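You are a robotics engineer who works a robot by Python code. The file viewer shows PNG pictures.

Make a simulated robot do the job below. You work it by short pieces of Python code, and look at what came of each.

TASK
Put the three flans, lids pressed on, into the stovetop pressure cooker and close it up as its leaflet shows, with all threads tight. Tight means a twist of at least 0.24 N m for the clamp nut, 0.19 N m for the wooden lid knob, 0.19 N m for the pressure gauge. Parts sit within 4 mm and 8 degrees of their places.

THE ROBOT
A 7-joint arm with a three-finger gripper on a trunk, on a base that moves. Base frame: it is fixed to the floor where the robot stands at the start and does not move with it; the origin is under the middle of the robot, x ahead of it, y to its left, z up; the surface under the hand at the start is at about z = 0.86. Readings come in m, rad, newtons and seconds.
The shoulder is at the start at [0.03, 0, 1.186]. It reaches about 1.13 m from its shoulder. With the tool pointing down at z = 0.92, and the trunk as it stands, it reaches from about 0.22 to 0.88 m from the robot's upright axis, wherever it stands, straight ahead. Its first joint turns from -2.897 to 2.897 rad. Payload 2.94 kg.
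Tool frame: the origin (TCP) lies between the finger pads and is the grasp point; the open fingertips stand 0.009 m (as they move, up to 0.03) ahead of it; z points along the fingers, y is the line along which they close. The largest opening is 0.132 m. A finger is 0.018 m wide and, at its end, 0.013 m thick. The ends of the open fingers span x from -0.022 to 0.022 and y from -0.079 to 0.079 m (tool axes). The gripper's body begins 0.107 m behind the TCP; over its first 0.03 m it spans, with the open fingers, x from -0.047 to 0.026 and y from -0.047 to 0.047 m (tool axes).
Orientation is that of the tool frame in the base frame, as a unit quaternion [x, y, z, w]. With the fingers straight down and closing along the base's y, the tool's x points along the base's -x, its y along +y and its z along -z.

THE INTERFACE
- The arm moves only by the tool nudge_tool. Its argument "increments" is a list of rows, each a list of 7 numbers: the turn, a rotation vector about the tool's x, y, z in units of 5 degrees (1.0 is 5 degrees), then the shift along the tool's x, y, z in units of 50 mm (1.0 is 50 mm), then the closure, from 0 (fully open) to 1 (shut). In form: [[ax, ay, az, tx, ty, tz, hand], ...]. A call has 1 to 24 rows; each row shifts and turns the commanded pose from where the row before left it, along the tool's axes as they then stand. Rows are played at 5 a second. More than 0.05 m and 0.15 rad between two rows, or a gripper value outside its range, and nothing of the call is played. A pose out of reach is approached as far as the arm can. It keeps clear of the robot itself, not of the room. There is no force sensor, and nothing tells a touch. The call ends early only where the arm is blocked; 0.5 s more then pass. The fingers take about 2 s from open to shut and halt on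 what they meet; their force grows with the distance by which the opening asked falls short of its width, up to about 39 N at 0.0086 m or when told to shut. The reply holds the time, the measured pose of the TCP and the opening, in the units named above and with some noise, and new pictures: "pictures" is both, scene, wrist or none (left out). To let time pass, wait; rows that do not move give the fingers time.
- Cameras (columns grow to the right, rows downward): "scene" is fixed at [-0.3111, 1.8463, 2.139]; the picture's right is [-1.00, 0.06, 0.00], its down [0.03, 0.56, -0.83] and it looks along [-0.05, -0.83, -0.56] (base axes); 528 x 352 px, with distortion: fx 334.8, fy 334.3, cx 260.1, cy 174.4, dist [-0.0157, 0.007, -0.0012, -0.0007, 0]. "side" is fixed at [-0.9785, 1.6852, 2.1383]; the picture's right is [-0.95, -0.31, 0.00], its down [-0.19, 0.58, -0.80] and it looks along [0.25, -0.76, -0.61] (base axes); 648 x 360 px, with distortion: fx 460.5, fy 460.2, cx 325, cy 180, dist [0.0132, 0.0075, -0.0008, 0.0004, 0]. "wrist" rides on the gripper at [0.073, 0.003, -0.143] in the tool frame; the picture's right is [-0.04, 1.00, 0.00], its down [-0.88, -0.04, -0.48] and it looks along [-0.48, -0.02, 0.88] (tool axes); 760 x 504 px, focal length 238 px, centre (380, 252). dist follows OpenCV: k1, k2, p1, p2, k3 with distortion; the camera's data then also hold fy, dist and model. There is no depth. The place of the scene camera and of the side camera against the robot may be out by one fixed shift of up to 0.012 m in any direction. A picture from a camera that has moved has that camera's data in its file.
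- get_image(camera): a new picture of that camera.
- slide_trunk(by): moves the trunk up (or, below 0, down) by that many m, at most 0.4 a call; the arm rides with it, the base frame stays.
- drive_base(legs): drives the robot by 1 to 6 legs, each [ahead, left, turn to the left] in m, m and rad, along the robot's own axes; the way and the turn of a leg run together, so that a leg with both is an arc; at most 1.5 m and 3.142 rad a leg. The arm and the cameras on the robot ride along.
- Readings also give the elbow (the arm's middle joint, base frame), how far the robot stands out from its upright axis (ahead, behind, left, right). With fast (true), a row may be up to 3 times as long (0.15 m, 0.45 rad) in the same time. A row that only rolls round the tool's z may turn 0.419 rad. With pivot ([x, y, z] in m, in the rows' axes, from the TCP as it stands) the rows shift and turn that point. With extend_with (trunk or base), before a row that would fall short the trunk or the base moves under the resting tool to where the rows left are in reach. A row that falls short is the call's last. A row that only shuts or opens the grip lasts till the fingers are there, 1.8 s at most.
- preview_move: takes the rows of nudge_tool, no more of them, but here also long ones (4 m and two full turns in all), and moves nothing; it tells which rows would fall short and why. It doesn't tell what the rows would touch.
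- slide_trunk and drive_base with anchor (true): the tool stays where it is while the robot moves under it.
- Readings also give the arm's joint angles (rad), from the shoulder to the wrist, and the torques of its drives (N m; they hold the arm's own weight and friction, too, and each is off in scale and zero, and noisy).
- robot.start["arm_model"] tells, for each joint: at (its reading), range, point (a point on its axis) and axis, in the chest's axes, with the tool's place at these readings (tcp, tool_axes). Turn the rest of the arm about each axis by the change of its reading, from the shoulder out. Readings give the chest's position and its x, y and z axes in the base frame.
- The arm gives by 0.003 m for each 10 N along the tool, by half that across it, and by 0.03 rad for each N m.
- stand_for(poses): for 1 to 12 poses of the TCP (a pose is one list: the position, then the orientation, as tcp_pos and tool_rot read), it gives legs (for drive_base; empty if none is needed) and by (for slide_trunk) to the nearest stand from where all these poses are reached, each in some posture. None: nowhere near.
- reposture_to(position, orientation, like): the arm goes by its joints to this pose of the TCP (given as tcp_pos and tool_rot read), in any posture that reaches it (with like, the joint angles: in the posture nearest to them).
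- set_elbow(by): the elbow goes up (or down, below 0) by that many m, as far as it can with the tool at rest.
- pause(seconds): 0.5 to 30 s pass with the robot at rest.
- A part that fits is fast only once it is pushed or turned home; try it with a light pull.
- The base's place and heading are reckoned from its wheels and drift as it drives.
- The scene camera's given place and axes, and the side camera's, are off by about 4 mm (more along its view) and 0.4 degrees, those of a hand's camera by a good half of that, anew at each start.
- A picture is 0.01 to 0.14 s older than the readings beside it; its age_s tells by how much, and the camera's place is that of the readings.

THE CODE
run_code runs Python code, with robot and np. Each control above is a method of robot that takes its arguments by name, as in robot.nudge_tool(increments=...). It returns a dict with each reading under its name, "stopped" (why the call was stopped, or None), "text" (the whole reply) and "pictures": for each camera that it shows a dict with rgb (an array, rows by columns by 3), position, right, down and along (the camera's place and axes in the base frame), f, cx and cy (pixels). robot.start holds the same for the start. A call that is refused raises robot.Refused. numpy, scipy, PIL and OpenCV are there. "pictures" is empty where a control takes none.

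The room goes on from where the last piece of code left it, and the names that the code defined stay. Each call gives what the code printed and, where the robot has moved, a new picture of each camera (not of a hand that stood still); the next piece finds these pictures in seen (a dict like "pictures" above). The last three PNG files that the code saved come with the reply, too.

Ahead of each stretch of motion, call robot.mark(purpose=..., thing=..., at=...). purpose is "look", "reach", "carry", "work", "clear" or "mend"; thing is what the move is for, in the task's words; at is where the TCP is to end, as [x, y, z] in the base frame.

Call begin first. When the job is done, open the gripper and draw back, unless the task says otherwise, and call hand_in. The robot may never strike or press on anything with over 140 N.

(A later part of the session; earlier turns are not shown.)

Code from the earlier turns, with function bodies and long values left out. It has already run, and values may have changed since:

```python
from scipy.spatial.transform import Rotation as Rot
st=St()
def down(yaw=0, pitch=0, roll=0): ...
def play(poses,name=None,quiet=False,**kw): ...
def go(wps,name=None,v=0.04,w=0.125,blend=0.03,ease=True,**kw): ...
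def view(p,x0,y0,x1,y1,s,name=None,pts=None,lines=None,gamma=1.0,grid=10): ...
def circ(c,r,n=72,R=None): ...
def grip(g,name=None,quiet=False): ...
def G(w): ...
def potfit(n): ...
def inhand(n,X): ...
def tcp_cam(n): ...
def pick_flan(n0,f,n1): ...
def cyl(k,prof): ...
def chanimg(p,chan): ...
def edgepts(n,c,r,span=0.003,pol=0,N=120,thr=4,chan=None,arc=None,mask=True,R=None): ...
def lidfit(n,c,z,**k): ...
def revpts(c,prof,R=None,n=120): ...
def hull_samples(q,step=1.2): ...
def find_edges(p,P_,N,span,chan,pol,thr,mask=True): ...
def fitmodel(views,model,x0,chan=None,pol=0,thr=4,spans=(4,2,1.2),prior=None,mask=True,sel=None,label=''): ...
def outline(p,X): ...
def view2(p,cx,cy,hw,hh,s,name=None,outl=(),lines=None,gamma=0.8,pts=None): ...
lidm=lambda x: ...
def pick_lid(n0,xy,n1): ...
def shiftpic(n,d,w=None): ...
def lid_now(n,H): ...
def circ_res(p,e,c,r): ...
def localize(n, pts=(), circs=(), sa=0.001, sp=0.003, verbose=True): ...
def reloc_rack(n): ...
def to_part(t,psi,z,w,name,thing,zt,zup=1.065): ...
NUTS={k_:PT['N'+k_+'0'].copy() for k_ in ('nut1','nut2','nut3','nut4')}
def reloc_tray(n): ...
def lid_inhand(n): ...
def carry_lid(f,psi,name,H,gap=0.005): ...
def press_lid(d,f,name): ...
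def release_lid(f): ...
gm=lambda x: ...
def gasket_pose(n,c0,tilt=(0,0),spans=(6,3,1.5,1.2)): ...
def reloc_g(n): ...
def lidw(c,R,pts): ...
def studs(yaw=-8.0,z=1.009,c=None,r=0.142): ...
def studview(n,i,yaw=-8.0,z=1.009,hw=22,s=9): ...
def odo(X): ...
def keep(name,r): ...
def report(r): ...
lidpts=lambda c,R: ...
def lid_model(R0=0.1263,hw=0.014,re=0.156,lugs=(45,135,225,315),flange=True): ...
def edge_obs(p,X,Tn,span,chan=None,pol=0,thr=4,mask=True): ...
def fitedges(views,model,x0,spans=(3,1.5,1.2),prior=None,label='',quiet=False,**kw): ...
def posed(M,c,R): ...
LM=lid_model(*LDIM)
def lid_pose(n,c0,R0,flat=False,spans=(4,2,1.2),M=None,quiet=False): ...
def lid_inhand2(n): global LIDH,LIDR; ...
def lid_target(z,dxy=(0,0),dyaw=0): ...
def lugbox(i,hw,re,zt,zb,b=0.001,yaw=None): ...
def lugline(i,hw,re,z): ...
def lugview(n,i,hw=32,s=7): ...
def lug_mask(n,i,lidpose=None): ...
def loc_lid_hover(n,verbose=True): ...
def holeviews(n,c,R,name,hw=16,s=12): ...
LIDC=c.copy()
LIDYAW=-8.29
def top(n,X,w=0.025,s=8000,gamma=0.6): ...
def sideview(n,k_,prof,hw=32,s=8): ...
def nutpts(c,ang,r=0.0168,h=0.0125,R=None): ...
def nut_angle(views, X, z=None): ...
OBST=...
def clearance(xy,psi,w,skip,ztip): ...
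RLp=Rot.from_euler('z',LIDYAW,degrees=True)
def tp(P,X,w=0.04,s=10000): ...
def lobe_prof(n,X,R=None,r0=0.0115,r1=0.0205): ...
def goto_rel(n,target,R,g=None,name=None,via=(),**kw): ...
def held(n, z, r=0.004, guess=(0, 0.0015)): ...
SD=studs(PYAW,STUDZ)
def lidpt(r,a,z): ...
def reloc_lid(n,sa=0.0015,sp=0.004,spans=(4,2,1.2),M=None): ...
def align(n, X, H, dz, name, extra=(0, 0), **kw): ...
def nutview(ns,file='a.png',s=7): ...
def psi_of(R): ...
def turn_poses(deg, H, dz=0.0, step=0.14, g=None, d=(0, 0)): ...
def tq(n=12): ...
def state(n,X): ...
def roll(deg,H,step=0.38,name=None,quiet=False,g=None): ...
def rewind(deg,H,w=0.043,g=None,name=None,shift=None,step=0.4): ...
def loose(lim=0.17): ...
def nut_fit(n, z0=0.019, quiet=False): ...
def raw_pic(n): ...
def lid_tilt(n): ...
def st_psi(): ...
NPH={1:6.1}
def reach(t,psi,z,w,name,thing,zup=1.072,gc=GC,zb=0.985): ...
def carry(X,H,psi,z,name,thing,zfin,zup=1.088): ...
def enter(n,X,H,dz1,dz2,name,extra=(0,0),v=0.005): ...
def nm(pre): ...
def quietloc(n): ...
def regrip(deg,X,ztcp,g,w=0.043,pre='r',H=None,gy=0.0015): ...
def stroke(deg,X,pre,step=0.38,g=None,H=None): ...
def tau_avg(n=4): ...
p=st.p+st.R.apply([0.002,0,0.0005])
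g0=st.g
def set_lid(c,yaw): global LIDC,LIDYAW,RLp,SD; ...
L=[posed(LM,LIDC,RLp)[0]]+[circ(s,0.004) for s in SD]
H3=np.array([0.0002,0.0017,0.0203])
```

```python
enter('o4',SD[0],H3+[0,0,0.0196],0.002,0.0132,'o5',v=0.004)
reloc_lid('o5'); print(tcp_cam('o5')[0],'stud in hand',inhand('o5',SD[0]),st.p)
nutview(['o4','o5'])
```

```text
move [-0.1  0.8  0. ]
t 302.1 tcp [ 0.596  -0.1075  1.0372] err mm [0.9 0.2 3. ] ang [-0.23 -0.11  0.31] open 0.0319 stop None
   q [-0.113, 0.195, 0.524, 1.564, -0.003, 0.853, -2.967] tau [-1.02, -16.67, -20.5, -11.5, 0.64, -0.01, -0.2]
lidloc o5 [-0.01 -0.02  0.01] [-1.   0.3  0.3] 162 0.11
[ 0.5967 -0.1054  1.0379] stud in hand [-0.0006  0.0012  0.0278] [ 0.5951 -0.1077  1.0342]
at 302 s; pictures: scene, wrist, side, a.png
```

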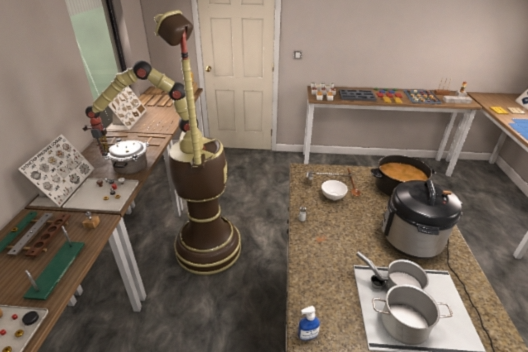

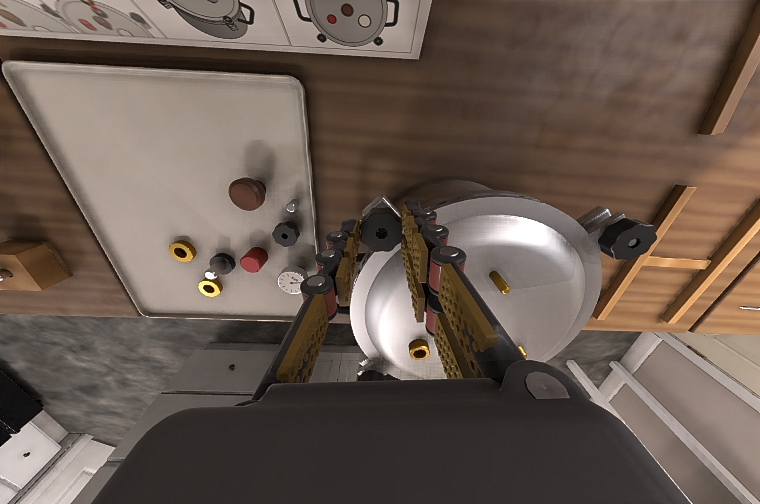

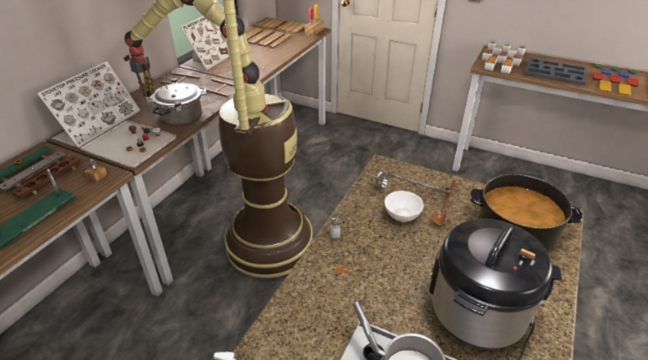

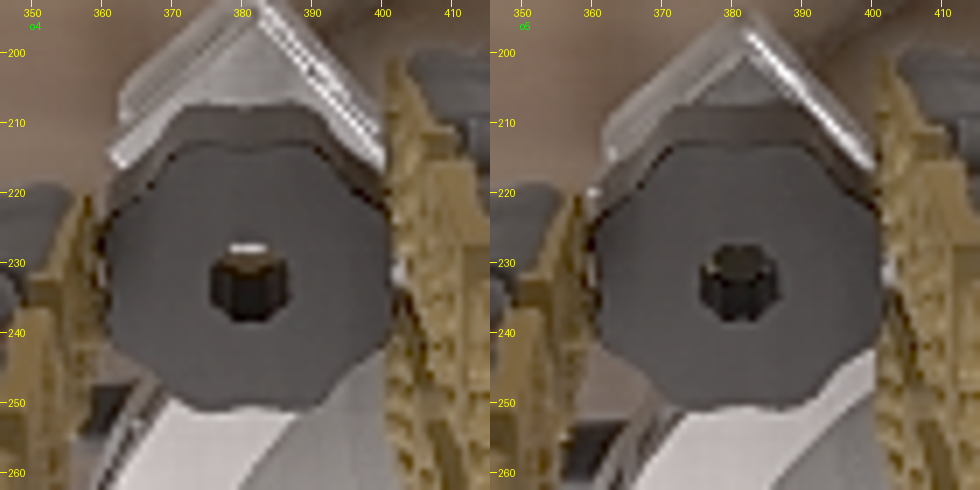

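```python
robot.mark(purpose='work',thing='clamp nut',at=[float(SD[0][0]),float(SD[0][1]),1.032])
GL=G(0.026)
ns=['o5']; ns.append(stroke(337.5,SD[0],'o',0.35)); c_,ph=nut_fit(ns[-1])
for back,zt in ((337.5,1.034),(315,1.033),(315,1.0322)):
    if not loose(0.22): break
    regrip(back,SD[0],zt,GL); ns.append(stroke(315,SD[0],'o')); nut_fit(ns[-1])
lid_tilt(ns[-1]); nutview(ns)
```

```text
o_21 t 306.0 tcp [ 0.5961 -0.1053  1.0371] axis [-0.0006  0.0011  0.027 ] lag 0.31 q7 2.922 tau [-1.35, -18.54, -22.1, -12.44, 0.49, 0.12, -0.11] open 0.0319
o_21 nut in hand [ 2.2  1.9 16.9] phase 23.2 score 0.68 top z 1.0202
  regrip: axis in hand [0.0003 0.0018 0.0239] shift [0. 0. 0.] open 0.0317
o_23 t 314.9 tcp [ 0.596  -0.1066  1.0334] axis [ 0.0001 -0.      0.0233] lag -0.42 q7 2.539 tau [-2.47, -21.8, -26.01, -14.78, 0.68, 0.36, -0.12] open 0.031
o_23 nut in hand [ 2.4  1.  15.3] phase 0.7 score 0.739 top z 1.0181
  regrip: axis in hand [0.0002 0.0013 0.0245] shift [ 0.   0.  -1.3] open 0.0315
o_25 t 323.7 tcp [ 0.5965 -0.1063  1.0321] axis [-0.0005 -0.0001  0.022 ] lag -0.11 q7 2.532 tau [-3.02, -21.62, -25.23, -13.49, 0.73, 1.32, -0.24] open 0.0314
o_25 nut in hand [ 1.7  1.  15.2] phase 0.7 score 0.719 top z 1.017
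  regrip: axis in hand [0.0001 0.0012 0.0228] shift [ 0.   0.  -0.5] open 0.0314
o_27 t 333.4 tcp [ 0.5957 -0.1069  1.0317] axis [ 0.0005 -0.0001  0.0216] lag 0.02 q7 2.536 tau [-3.57, -21.47, -26.58, -15.35, 1.19, 0.55, -0.22] open 0.0314
o_27 nut in hand [ 2.   1.2 17.1] phase 0.8 score 0.716 top z 1.0146
o_27 lid [ 0.4819 -0.1921  0.9909] [ 0.2   0.16 -8.87]
at 333 s; pictures: scene, wrist, side, a.png
```

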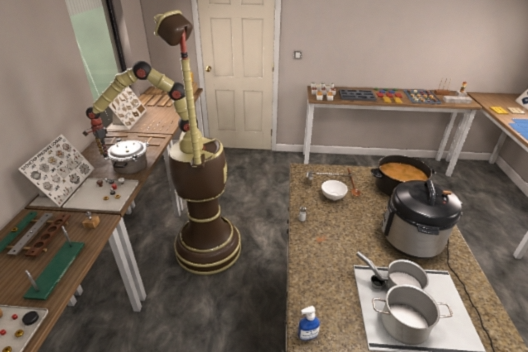

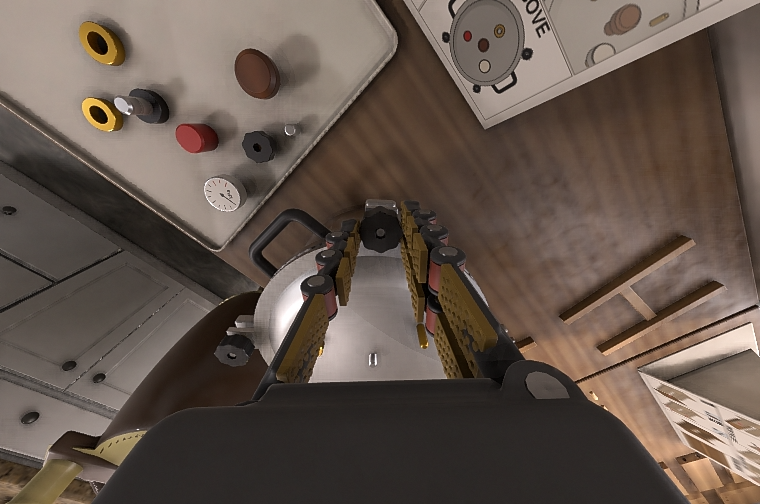

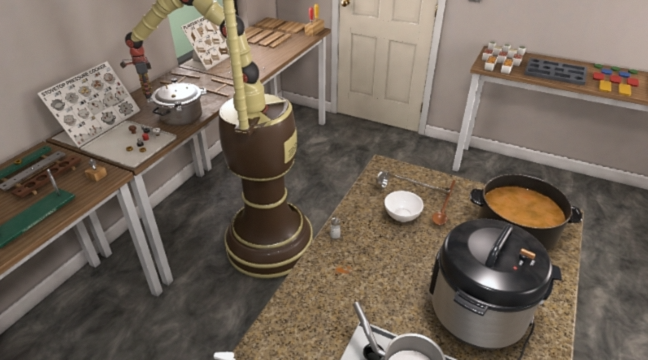

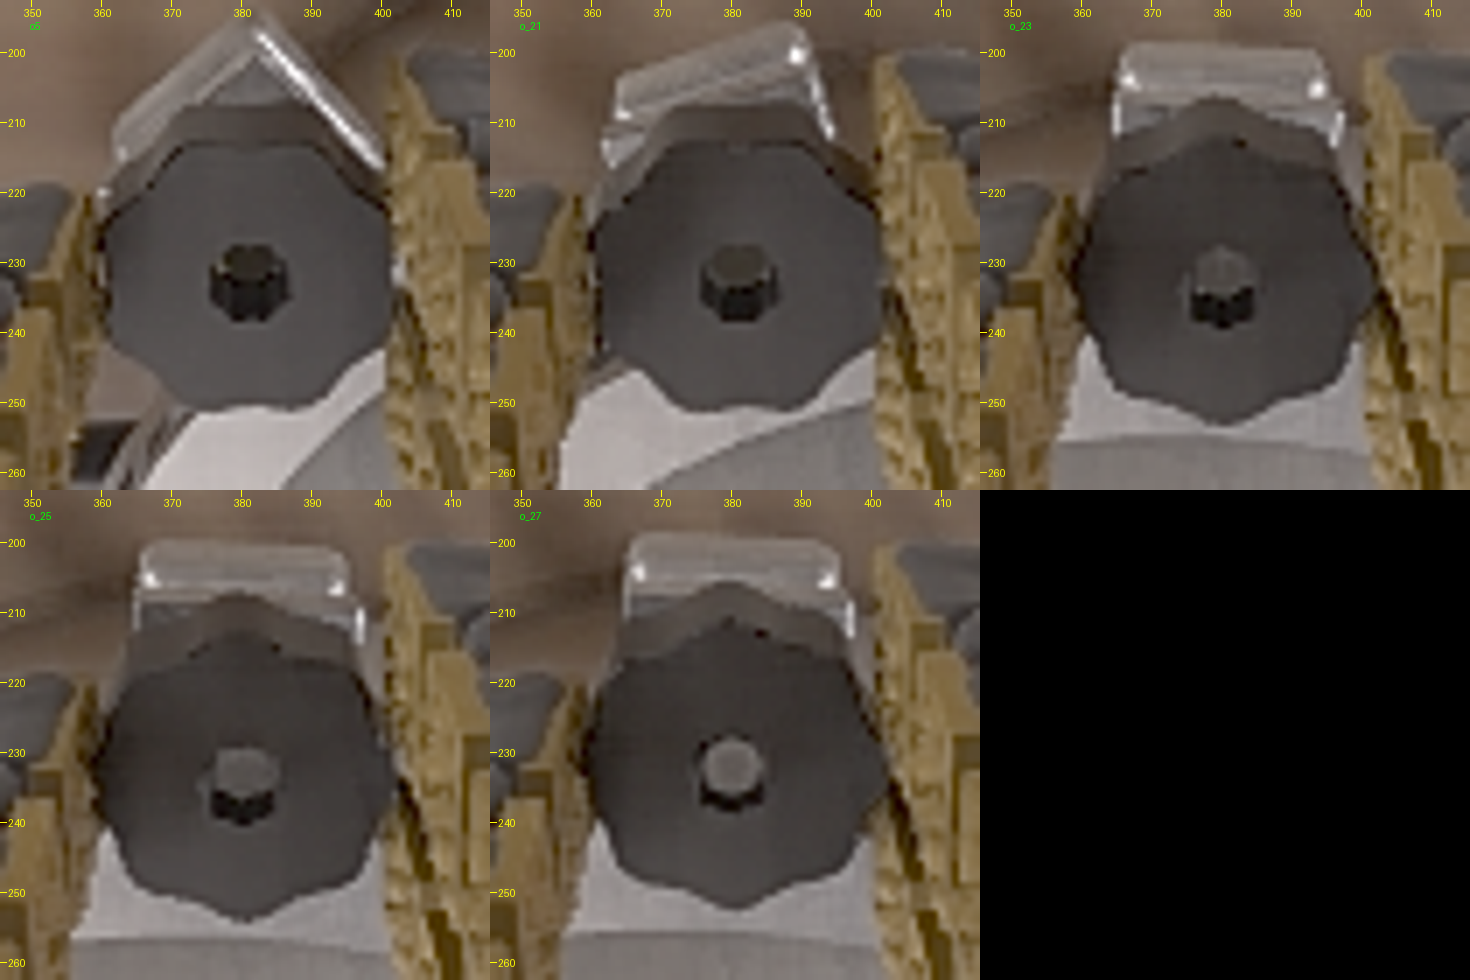

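```python
set_lid(LIDC,-8.85); SD[0]+=[0.0003,-0.0004,0]; CUR=SD[0]
HH=np.array([0.0001,0.0005,0])
def tighten(X,pre,tot=0,goal=0.40,first=None,big=15,small=8,limit=2.95,ph0=0.7):
    ns=[]; T=[]
    if first: ns.append(stroke(first,X,pre,0.33)); tot+=first; T.append(st.last['joint torques'][6]+0.15)
    while True:
        a=big if (not T or T[-1]<0.27) else small
        if st.last['joint angles'][6]+np.radians(a)>limit: print('wrist range used up'); break
        ns.append(stroke(a,X,pre,0.14)); tot+=a; T.append(st.last['joint torques'][6]+0.15)
        c_,ph=nut_fit(ns[-1],quiet=True); ph=(ph+22.5)%45-22.5
        print('     turned',tot,'twist',round(T[-1],2),'phase',round(ph,1))
        if T[-1]>goal+0.08 or (len(T)>1 and (T[-1]+T[-2])/2>goal-0.02) or abs(ph-ph0)>6: break
    return ns
regrip(315,SD[0],1.0318,1.0,gy=0.0008)
ns=tighten(SD[0],'o',first=160)
lid_tilt(ns[-1]); nutview(ns[-6:])
```

```text
regrip: axis in hand [0.0004 0.0011 0.0224] shift [ 0.   0.  -0.6] open 0.0311
o_29 t 341.4 tcp [ 0.5971 -0.1076  1.0308] axis [0.0005 0.0006 0.0207] lag 0.11 q7 -0.18 tau [0.37, -21.97, -24.86, -12.85, 0.1, 1.56, -0.08] open 0.0311
o_30 t 342.2 tcp [ 0.5969 -0.1079  1.0309] axis [0.0005 0.0007 0.0208] lag 0.2 q7 0.08 tau [0.96, -21.62, -24.92, -12.93, 0.21, 1.53, 0.01] open 0.0311
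     turned 175 twist 0.16 phase -0.0
o_31 t 343.1 tcp [ 0.5966 -0.1081  1.0308] axis [0.0004 0.0007 0.0207] lag 0.23 q7 0.342 tau [-1.55, -21.3, -25.81, -14.47, 0.47, 0.73, -0.05] open 0.0311
     turned 190 twist 0.1 phase 1.2
o_32 t 343.9 tcp [ 0.5968 -0.1087  1.0312] axis [0.001  0.001  0.0211] lag 0.21 q7 0.606 tau [-0.73, -21.92, -25.17, -14.56, 0.51, 0.52, -0.09] open 0.0311
     turned 205 twist 0.06 phase -0.1
o_33 t 344.6 tcp [ 0.5965 -0.1084  1.0303] axis [0.0009 0.0008 0.0202] lag 0.3 q7 0.869 tau [-0.7, -21.53, -25.33, -13.15, 0.71, 1.24, 0.01] open 0.0311
     turned 220 twist 0.16 phase -0.6
o_34 t 345.3 tcp [ 0.5962 -0.1082  1.031 ] axis [0.0007 0.0007 0.0209] lag 0.54 q7 1.129 tau [-1.2, -22.13, -25.21, -13.24, 0.82, 1.18, 0.0] open 0.0311
     turned 235 twist 0.15 phase 0.3
o_35 t 346.0 tcp [ 0.5957 -0.1079  1.0308] axis [0.0005 0.0008 0.0207] lag 0.68 q7 1.388 tau [-1.26, -22.11, -25.3, -13.68, 0.95, 1.5, 0.08] open 0.0311
     turned 250 twist 0.23 phase -2.5
o_36 t 346.8 tcp [ 0.5954 -0.1073  1.0307] axis [0.0001 0.001  0.0206] lag 0.51 q7 1.656 tau [-2.09, -21.56, -26.66, -14.63, 1.08, 0.61, 0.25] open 0.0311
     turned 265 twist 0.4 phase -1.0
o_37 t 347.4 tcp [ 0.5956 -0.1074  1.0305] axis [0.0003 0.0008 0.0204] lag 0.46 q7 1.794 tau [-2.63, -21.75, -26.46, -14.8, 1.09, 0.32, 0.33] open 0.0311
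     turned 273 twist 0.48 phase -0.7
o_37 lid [ 0.482 -0.191  0.991] [ 0.1   0.19 -9.13]
at 347 s; pictures: scene, wrist, side, a.png
```

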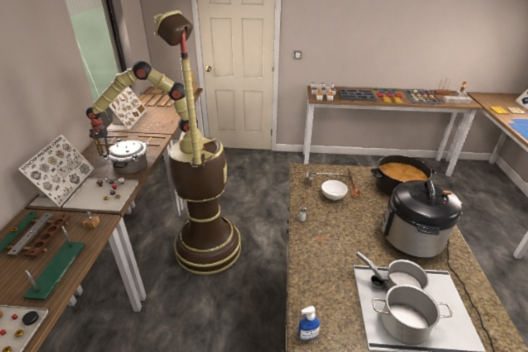

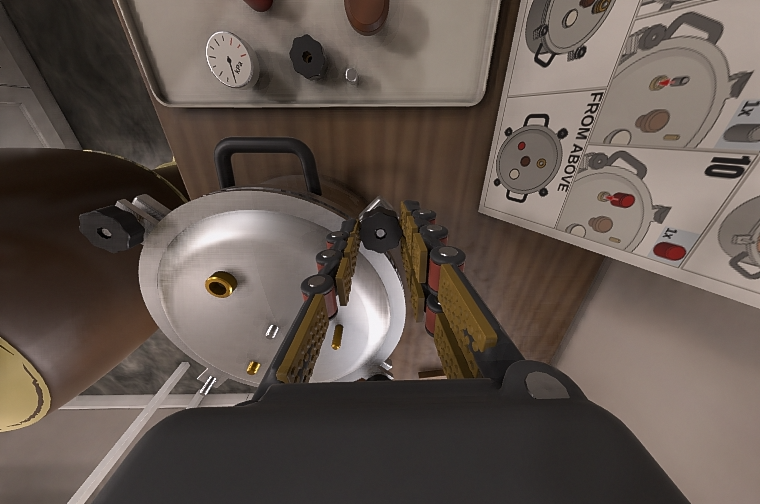

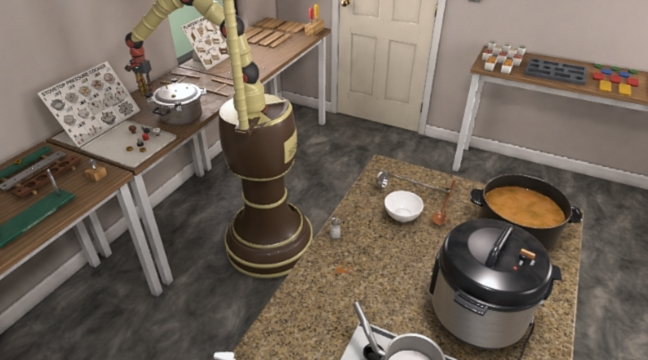

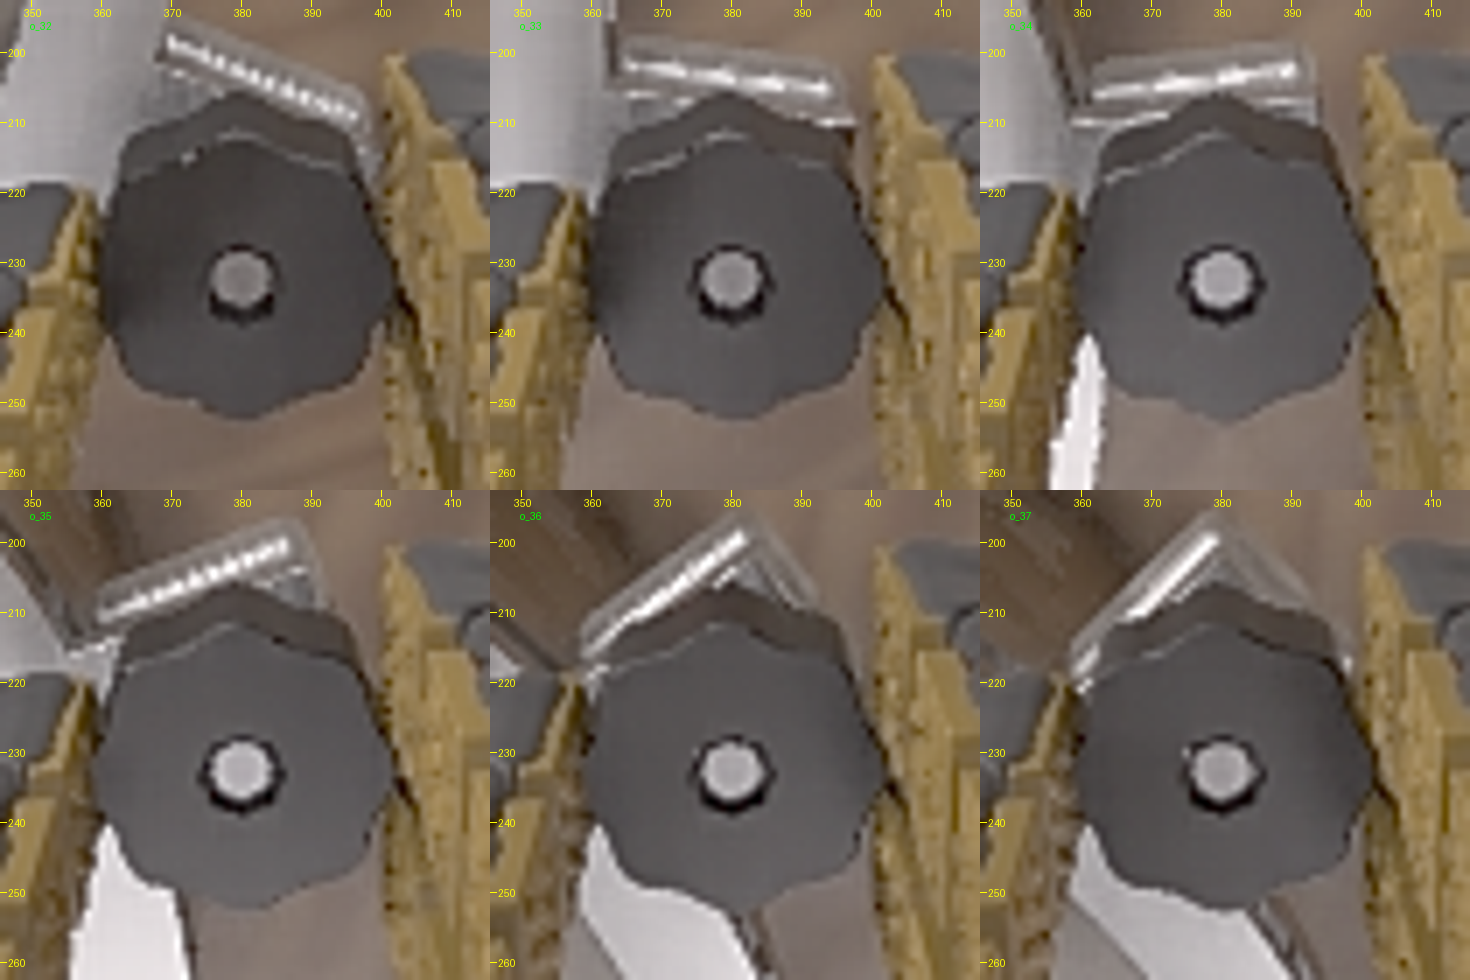

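```python
NPH[0]=(st_psi()-0.5,-0.7)
robot.mark(purpose='clear',thing='clamp nut',at=[float(st.p[0]),float(st.p[1]),1.07])
grip(G(0.043),'o6')
print(st_psi()); lid_tilt('o6'); nut_fit('o6')
print([(float(round(ps,1)),float(round(clearance(NUTS['nut4'],ps,0.043,['nut4'],0.874)[0]*1e3,1))) for ps in 28.7+22.5*np.arange(-4,9)])
view('o6',120,0,520,130,3,'a.png',pts=[NUTS['nut4'],OBST['pin'][0],OBST['gauge'][0],OBST['knob'][0]],gamma=0.8)
```

```text
t 348.5 tcp [ 0.5945 -0.1075  1.032 ] err mm [0.3 0.9 0.2] ang [-0.18 -0.31  0.4 ] open 0.0423 stop None
   q [-0.113, 0.195, 0.531, 1.567, -0.005, 0.84, 1.799] tau [-1.19, -20.67, -25.24, -14.88, 0.26, -0.42, -0.12]
-96.49999999999996
o6 lid [ 0.4817 -0.1918  0.9918] [-0.   -0.03 -9.03]
o6 nut in hand [-0.3  1.1 20.6] phase 44.0 score 0.573 top z 1.0116
[(-61.3, 6.5), (-38.8, 1.4), (-16.3, 11.1), (6.2, 8.5), (28.7, 10.1), (51.2, -2.7), (73.7, -2.8), (96.2, 5.9), (118.7, 2.1), (141.2, 10.2), (163.7, 19.4), (186.2, 9.2), (208.7, -2.9)]
at 349 s; pictures: scene, wrist, side, a.png
```

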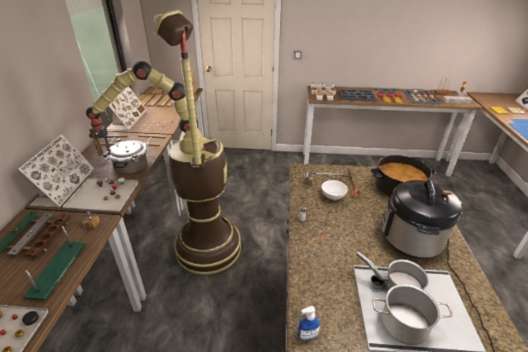

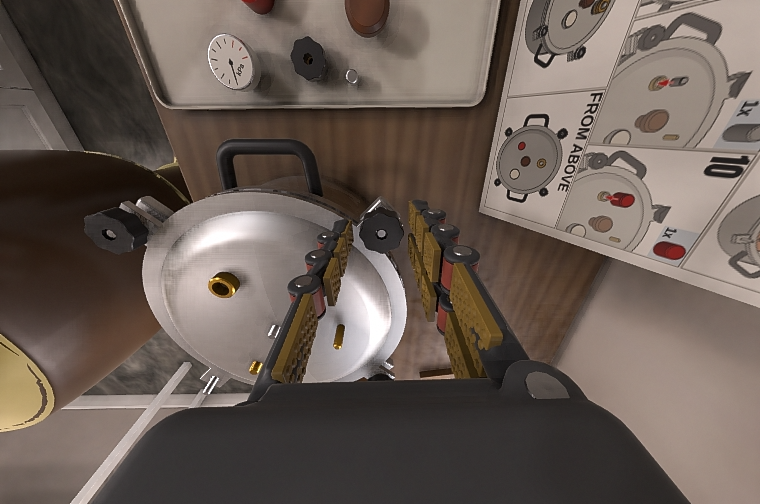

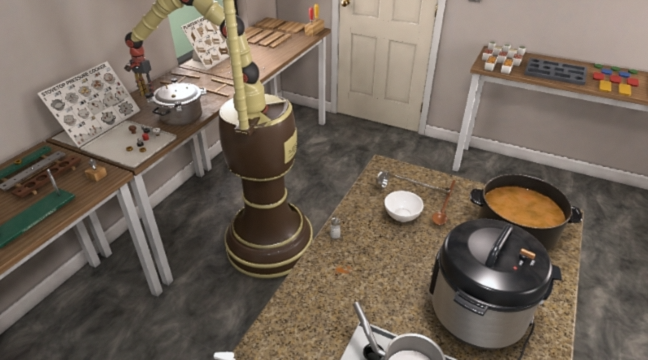

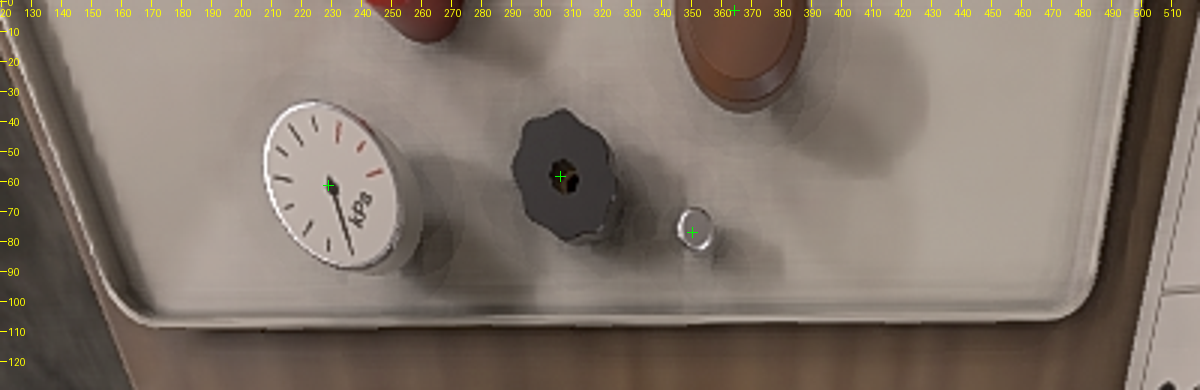

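```python
set_lid(LIDC+[-0.0001,-0.0001,0],-9.05)
OFF=np.array([0.0002,-0.002,0.0005])
reach(NUTS['nut4'],-16.3,0.9055,0.043,'p1','clamp nut',zup=1.07,zb=1.01,gc=np.array([0,0.0009,0]))
reloc_tray('p1'); print(tcp_cam('p1')[0],inhand('p1',NUTS['nut4']),st.p)
nutview(['p1'])
```

```text
t 352.0 tcp [0.5456 0.0255 0.9061] err mm [-0.3  0.4  0.1] ang [-0.03 -0.23  0.1 ] open 0.0423 stop None
   q [-0.365, 0.312, 0.648, 1.576, -0.002, 0.6, 0.649] tau [-0.6, -21.66, -24.2, -12.13, 0.29, -0.37, -0.13]
loc p1 [0. 0. 0.] [-0.3  0.4 -0.2] [(2, 0.0)]
[0.5452 0.0253 0.9066] [0.0001 0.0027 0.0229] [0.5458 0.0251 0.906 ]
at 352 s; pictures: scene, wrist, side, a.png
```

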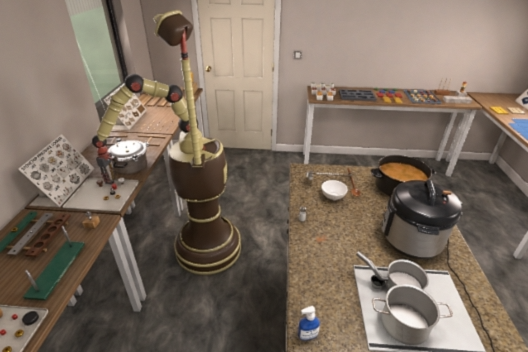

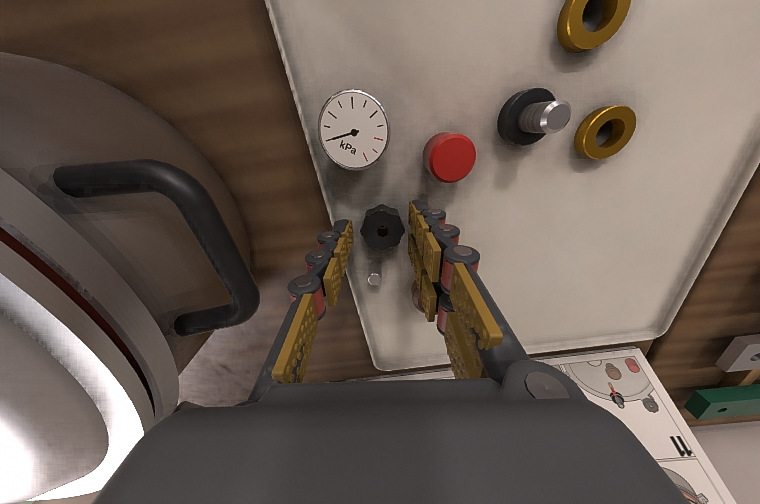

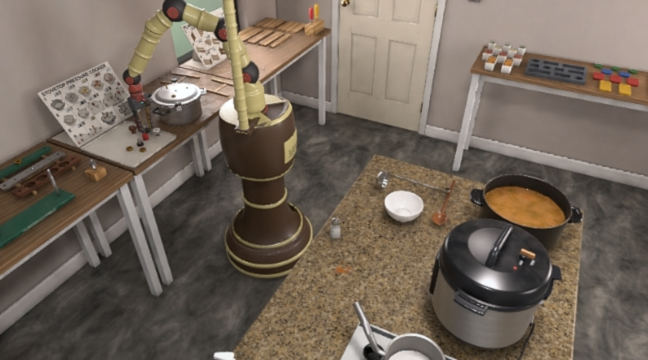

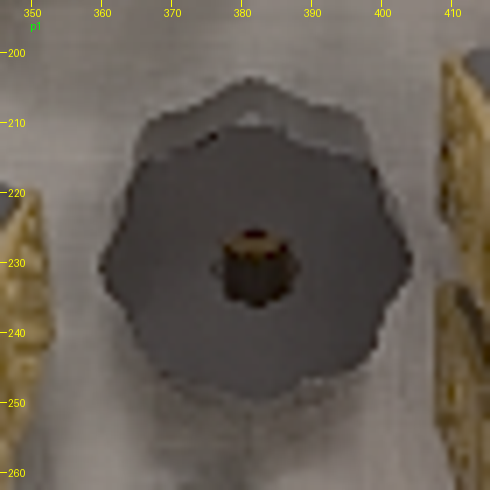

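```python
grip(1.0,'p2')
print(held('p2',0.0222))
NUTS.pop('nut4'); OBST.pop('nut4'); CUR=SD[2]
H4=np.array([0.0008,0.0009,0.0222])
OFF=np.array([0.0008,-0.002,0.0005])
carry(SD[2],H4,154,1.0575,'p3','clamp nut',1.038)
reloc_lid('p3'); print(tcp_cam('p3')[0],'stud in hand',inhand('p3',SD[2]),st.p); lid_tilt('p3')
L=[posed(LM,LIDC,RLp)[0]]+[circ(s,0.004) for s in SD]
view('p3',0,0,460,300,3,'b.png',lines=L,gamma=0.8)
nutview(['p2','p3'])
```

```text
t 353.2 tcp [0.5456 0.0257 0.9061] err mm [-0.3  0.6  0.1] ang [-0.23  0.03  0.22] open 0.0312 stop None
   q [-0.365, 0.314, 0.646, 1.573, -0.005, 0.604, 0.653] tau [-0.18, -20.01, -23.41, -12.11, 0.26, -0.47, -0.13]
(array([0.0001, 0.001 , 0.0222]), array([380.1414, 232.3183]))
t 360.0 tcp [ 0.3675 -0.277   1.0576] err mm [-0.1 -1.1 -0.4] ang [ 0.11 -0.03  0.25] open 0.0312 stop None
   q [0.304, -0.304, 0.602, 2.098, 0.003, 0.742, -2.998] tau [-0.29, -9.67, -19.31, -13.97, 0.28, -0.32, -0.17]
lidloc p3 [-0.01  0.01 -0.05] [-1.  -0.5  0.5] 148 0.15
[ 0.3691 -0.2739  1.0565] stud in hand [-0.0012  0.002   0.0464] [ 0.3677 -0.2759  1.058 ]
p3 lid [ 0.4832 -0.1911  0.9908] [ 0.17  0.32 -8.27]
at 360 s; pictures: scene, wrist, side, b.png, a.png
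```

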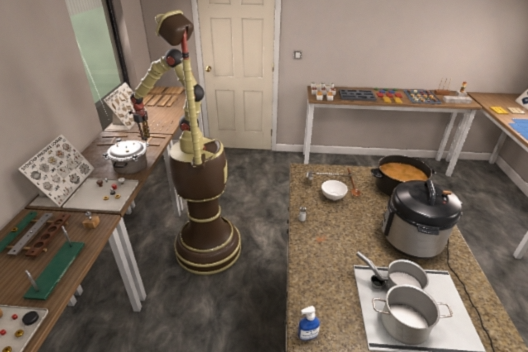

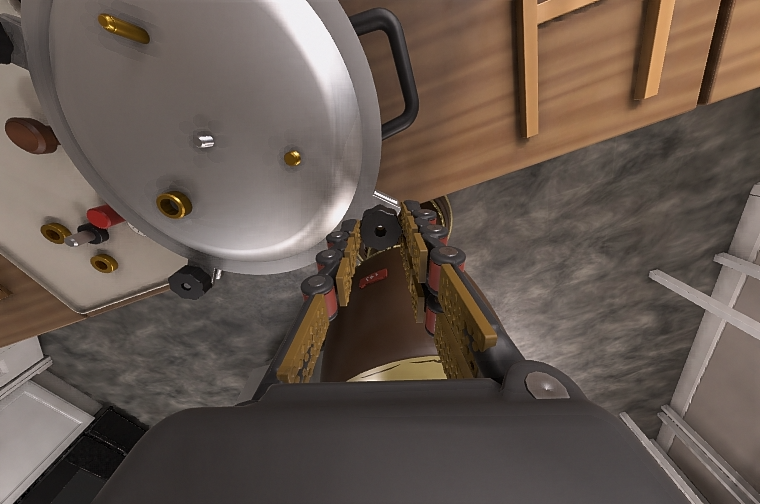

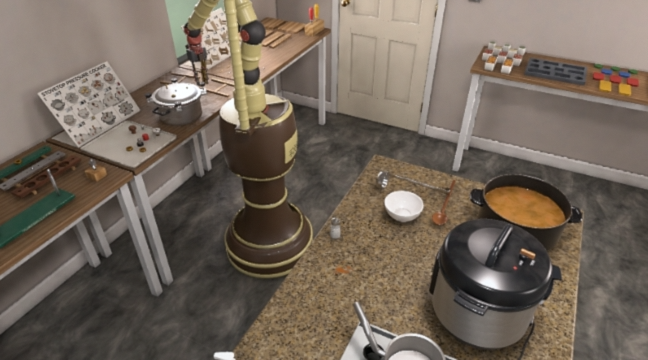

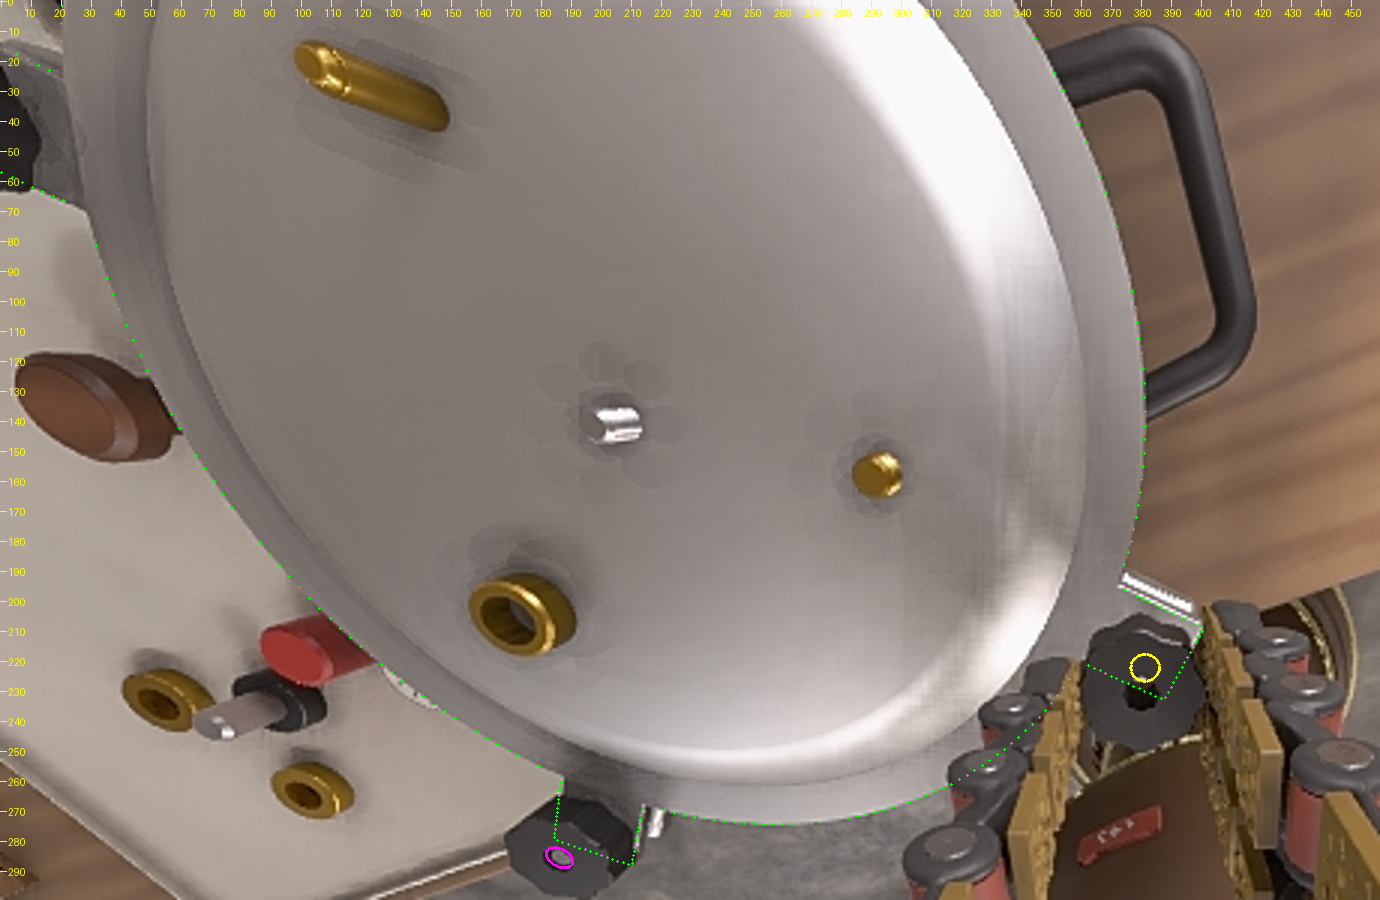

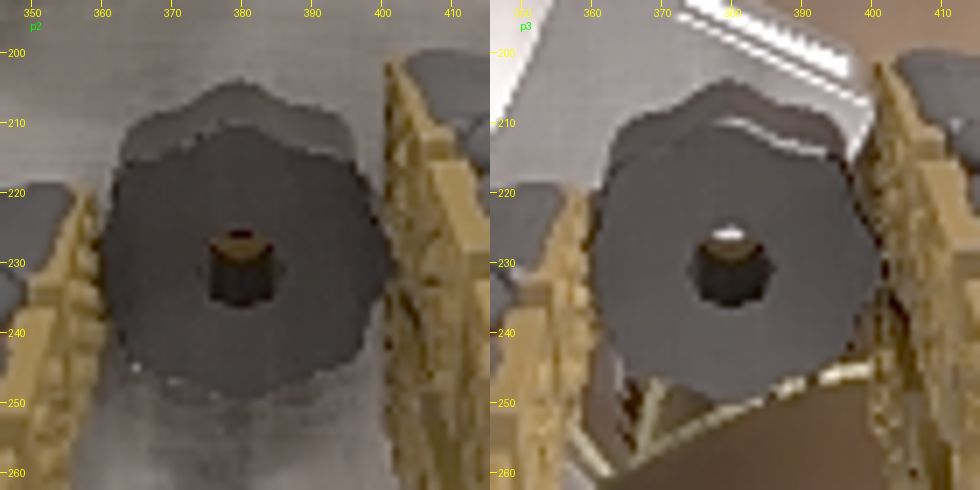

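```python
H4=np.array([0.0015,0.0009,0.0222])
enter('p3',SD[2],H4+[0,0,0.0196],0.0025,0.002,'p4')
reloc_lid('p4'); print(tcp_cam('p4')[0],'stud in hand',inhand('p4',SD[2]),st.p)
view('p4',346,183,416,253,10,'a.png',lines=[posed(LM,LIDC,RLp)[0]],gamma=0.8)
```

```text
move [-2.9  0.2  0. ]
t 360.7 tcp [ 0.3656 -0.2752  1.0532] err mm [ 0.8  0.5 -0.3] ang [ 0.11 -0.03  0.25] open 0.0312 stop None
   q [0.307, -0.307, 0.607, 2.105, 0.005, 0.733, -3.002] tau [-0.93, -9.32, -19.09, -14.06, 0.14, -0.22, -0.09]
lidloc p4 [ 0.    0.02 -0.06] [-0.9  1.   0.4] 149 0.12
[ 0.3663 -0.2737  1.0543] stud in hand [0.0014 0.0008 0.0442] [ 0.3647 -0.2756  1.0535]
at 361 s; pictures: scene, wrist, side, a.png
```

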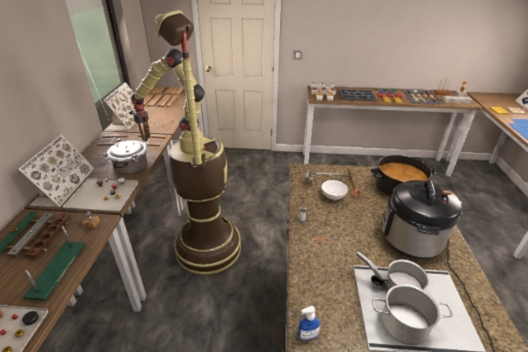

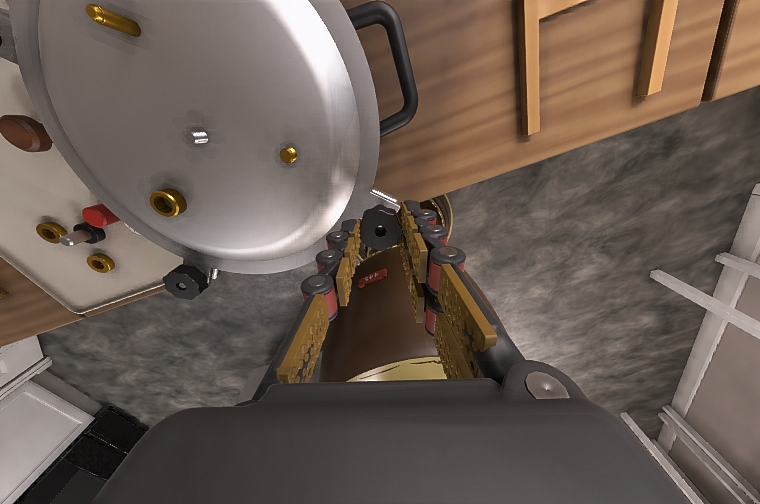

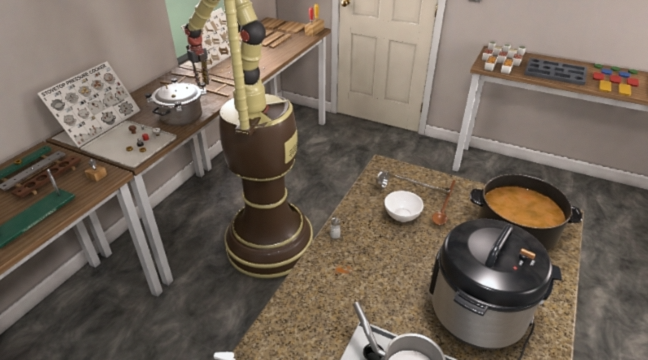

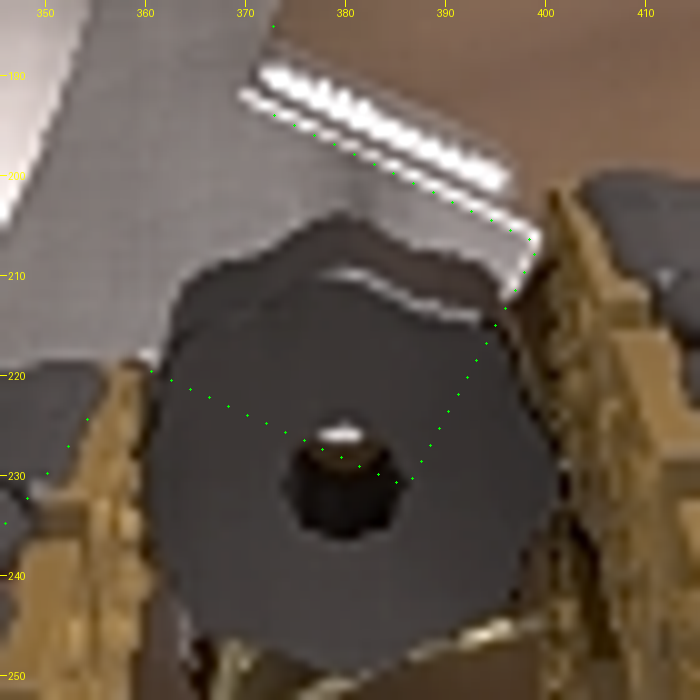

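```python
R1=down(152.5)
go([(st.p+[0,0,-0.004],R1),(st.p+[0,0,-0.0177],R1)],'p5',v=0.005,blend=0.002)
reloc_lid('p5'); print(tcp_cam('p5')[0],'stud in hand',inhand('p5',SD[2]),st.p)
nutview(['p4','p5'])
```

```text
t 361.9 tcp [ 0.3655 -0.2754  1.0398] err mm [0.7 0.3 4. ] ang [-0.28 -0.17  0.22] open 0.0312 stop None
   q [0.304, -0.288, 0.627, 2.103, -0.002, 0.693, -2.965] tau [-1.32, -6.48, -14.14, -9.9, 0.51, -0.47, -0.13]
lidloc p5 [0.02 0.01 0.03] [-1.2  1.1 -1.5] 139 0.13
[ 0.3669 -0.2744  1.0399] stud in hand [0.0004 0.0004 0.0298] [ 0.3647 -0.2756  1.0358]
at 362 s; pictures: scene, wrist, side, a.png
```

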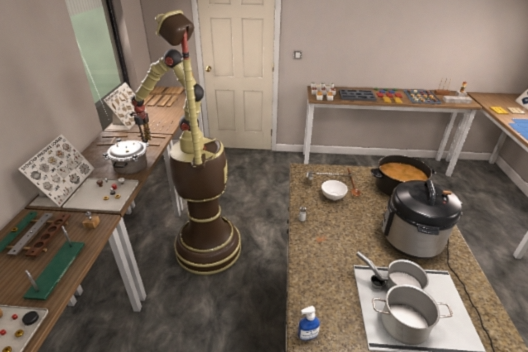

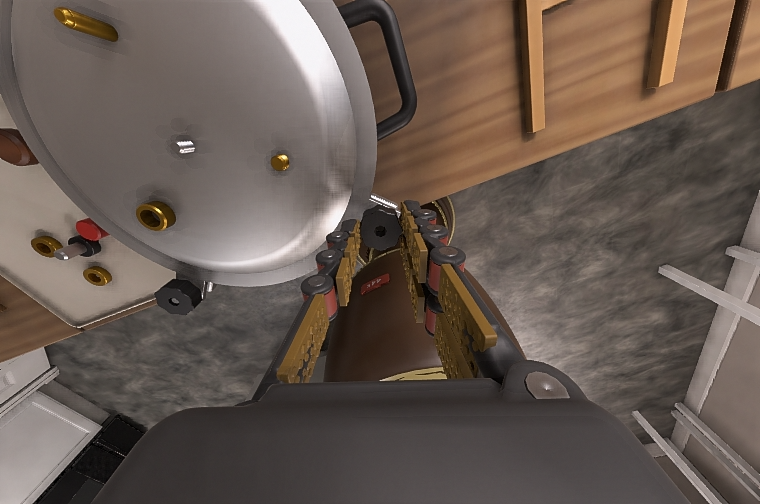

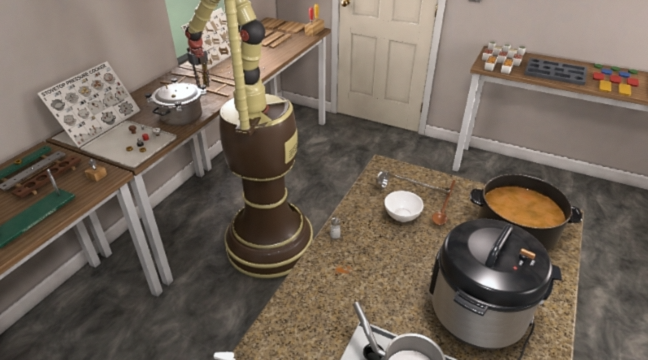

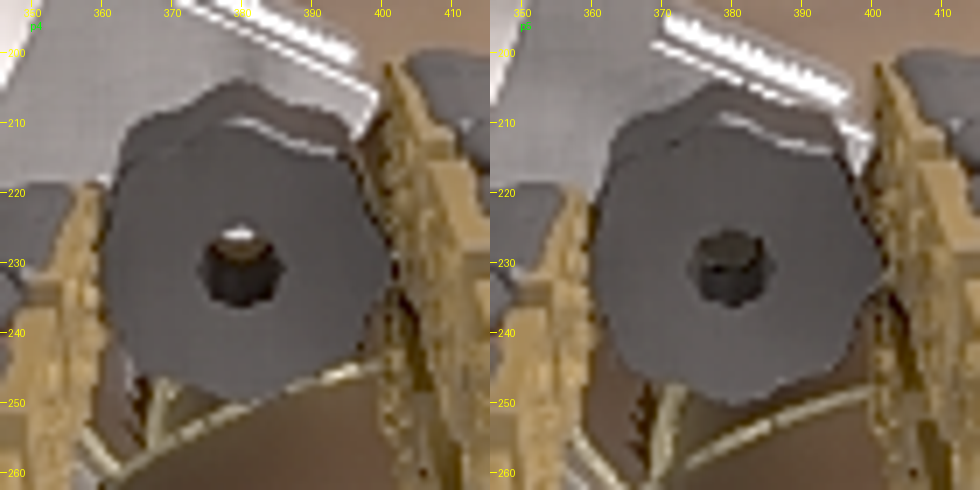

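```python
robot.mark(purpose='work',thing='clamp nut',at=[float(SD[2][0]),float(SD[2][1]),1.032])
ns=['p5']; ns.append(stroke(337,SD[2],'p',0.35,H=np.array([0.0005,0.0006,0]))); c_,ph=nut_fit(ns[-1])
for back,fw,zt in ((315,315,1.034),(315,315,1.033),(315,315,1.0322)):
    if not loose(0.22): break
    regrip(back,SD[2],zt,GL,gy=0.0007); ns.append(stroke(fw,SD[2],'p')); nut_fit(ns[-1])
lid_tilt(ns[-1]); nutview(ns)
```

```text
p_38 t 365.8 tcp [ 0.3665 -0.2743  1.0388] axis [0.0006 0.0006 0.0287] lag 0.51 q7 2.909 tau [-1.15, -7.39, -14.64, -9.42, 0.32, -0.13, -0.17] open 0.0312
p_38 nut in hand [ 4.3  1.2 11.6] phase 41.6 score 0.584 top z 1.0273
  regrip: axis in hand [ 0.0008 -0.001   0.0256] shift [ 1.4  0.5 -1.4] open 0.0309
p_40 t 374.7 tcp [ 0.3667 -0.2744  1.0334] axis [0.0005 0.0005 0.0233] lag 0.62 q7 2.909 tau [-0.07, -9.7, -19.08, -13.34, 0.2, 0.24, -0.17] open 0.0309
p_40 nut in hand [ 3.8  1.  12.7] phase 42.8 score 0.605 top z 1.0207
  regrip: axis in hand [0.0003 0.0003 0.0241] shift [ 0.  0. -1.] open 0.031
p_42 t 383.3 tcp [ 0.3671 -0.2742  1.0319] axis [0.0002 0.0007 0.0218] lag 0.2 q7 2.915 tau [-0.2, -10.24, -19.7, -12.84, 0.09, 0.89, -0.16] open 0.031
p_42 nut in hand [ 1.2  1.5 16.8] phase 44.6 score 0.565 top z 1.0152
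  regrip: axis in hand [0.0001 0.0008 0.0229] shift [ 0.   0.  -0.7] open 0.0318
p_44 t 392.4 tcp [ 0.3669 -0.2747  1.0311] axis [0.0002 0.0004 0.021 ] lag -0.17 q7 2.913 tau [-0.26, -9.94, -18.53, -10.63, -0.08, 1.29, -0.3] open 0.0309
p_44 nut in hand [ 2.9  0.6 14.3] phase 2.2 score 0.546 top z 1.0167
p_44 lid [ 0.4827 -0.1909  0.9932] [ 0.06  0.18 -8.65]
at 392 s; pictures: scene, wrist, side, a.png
```

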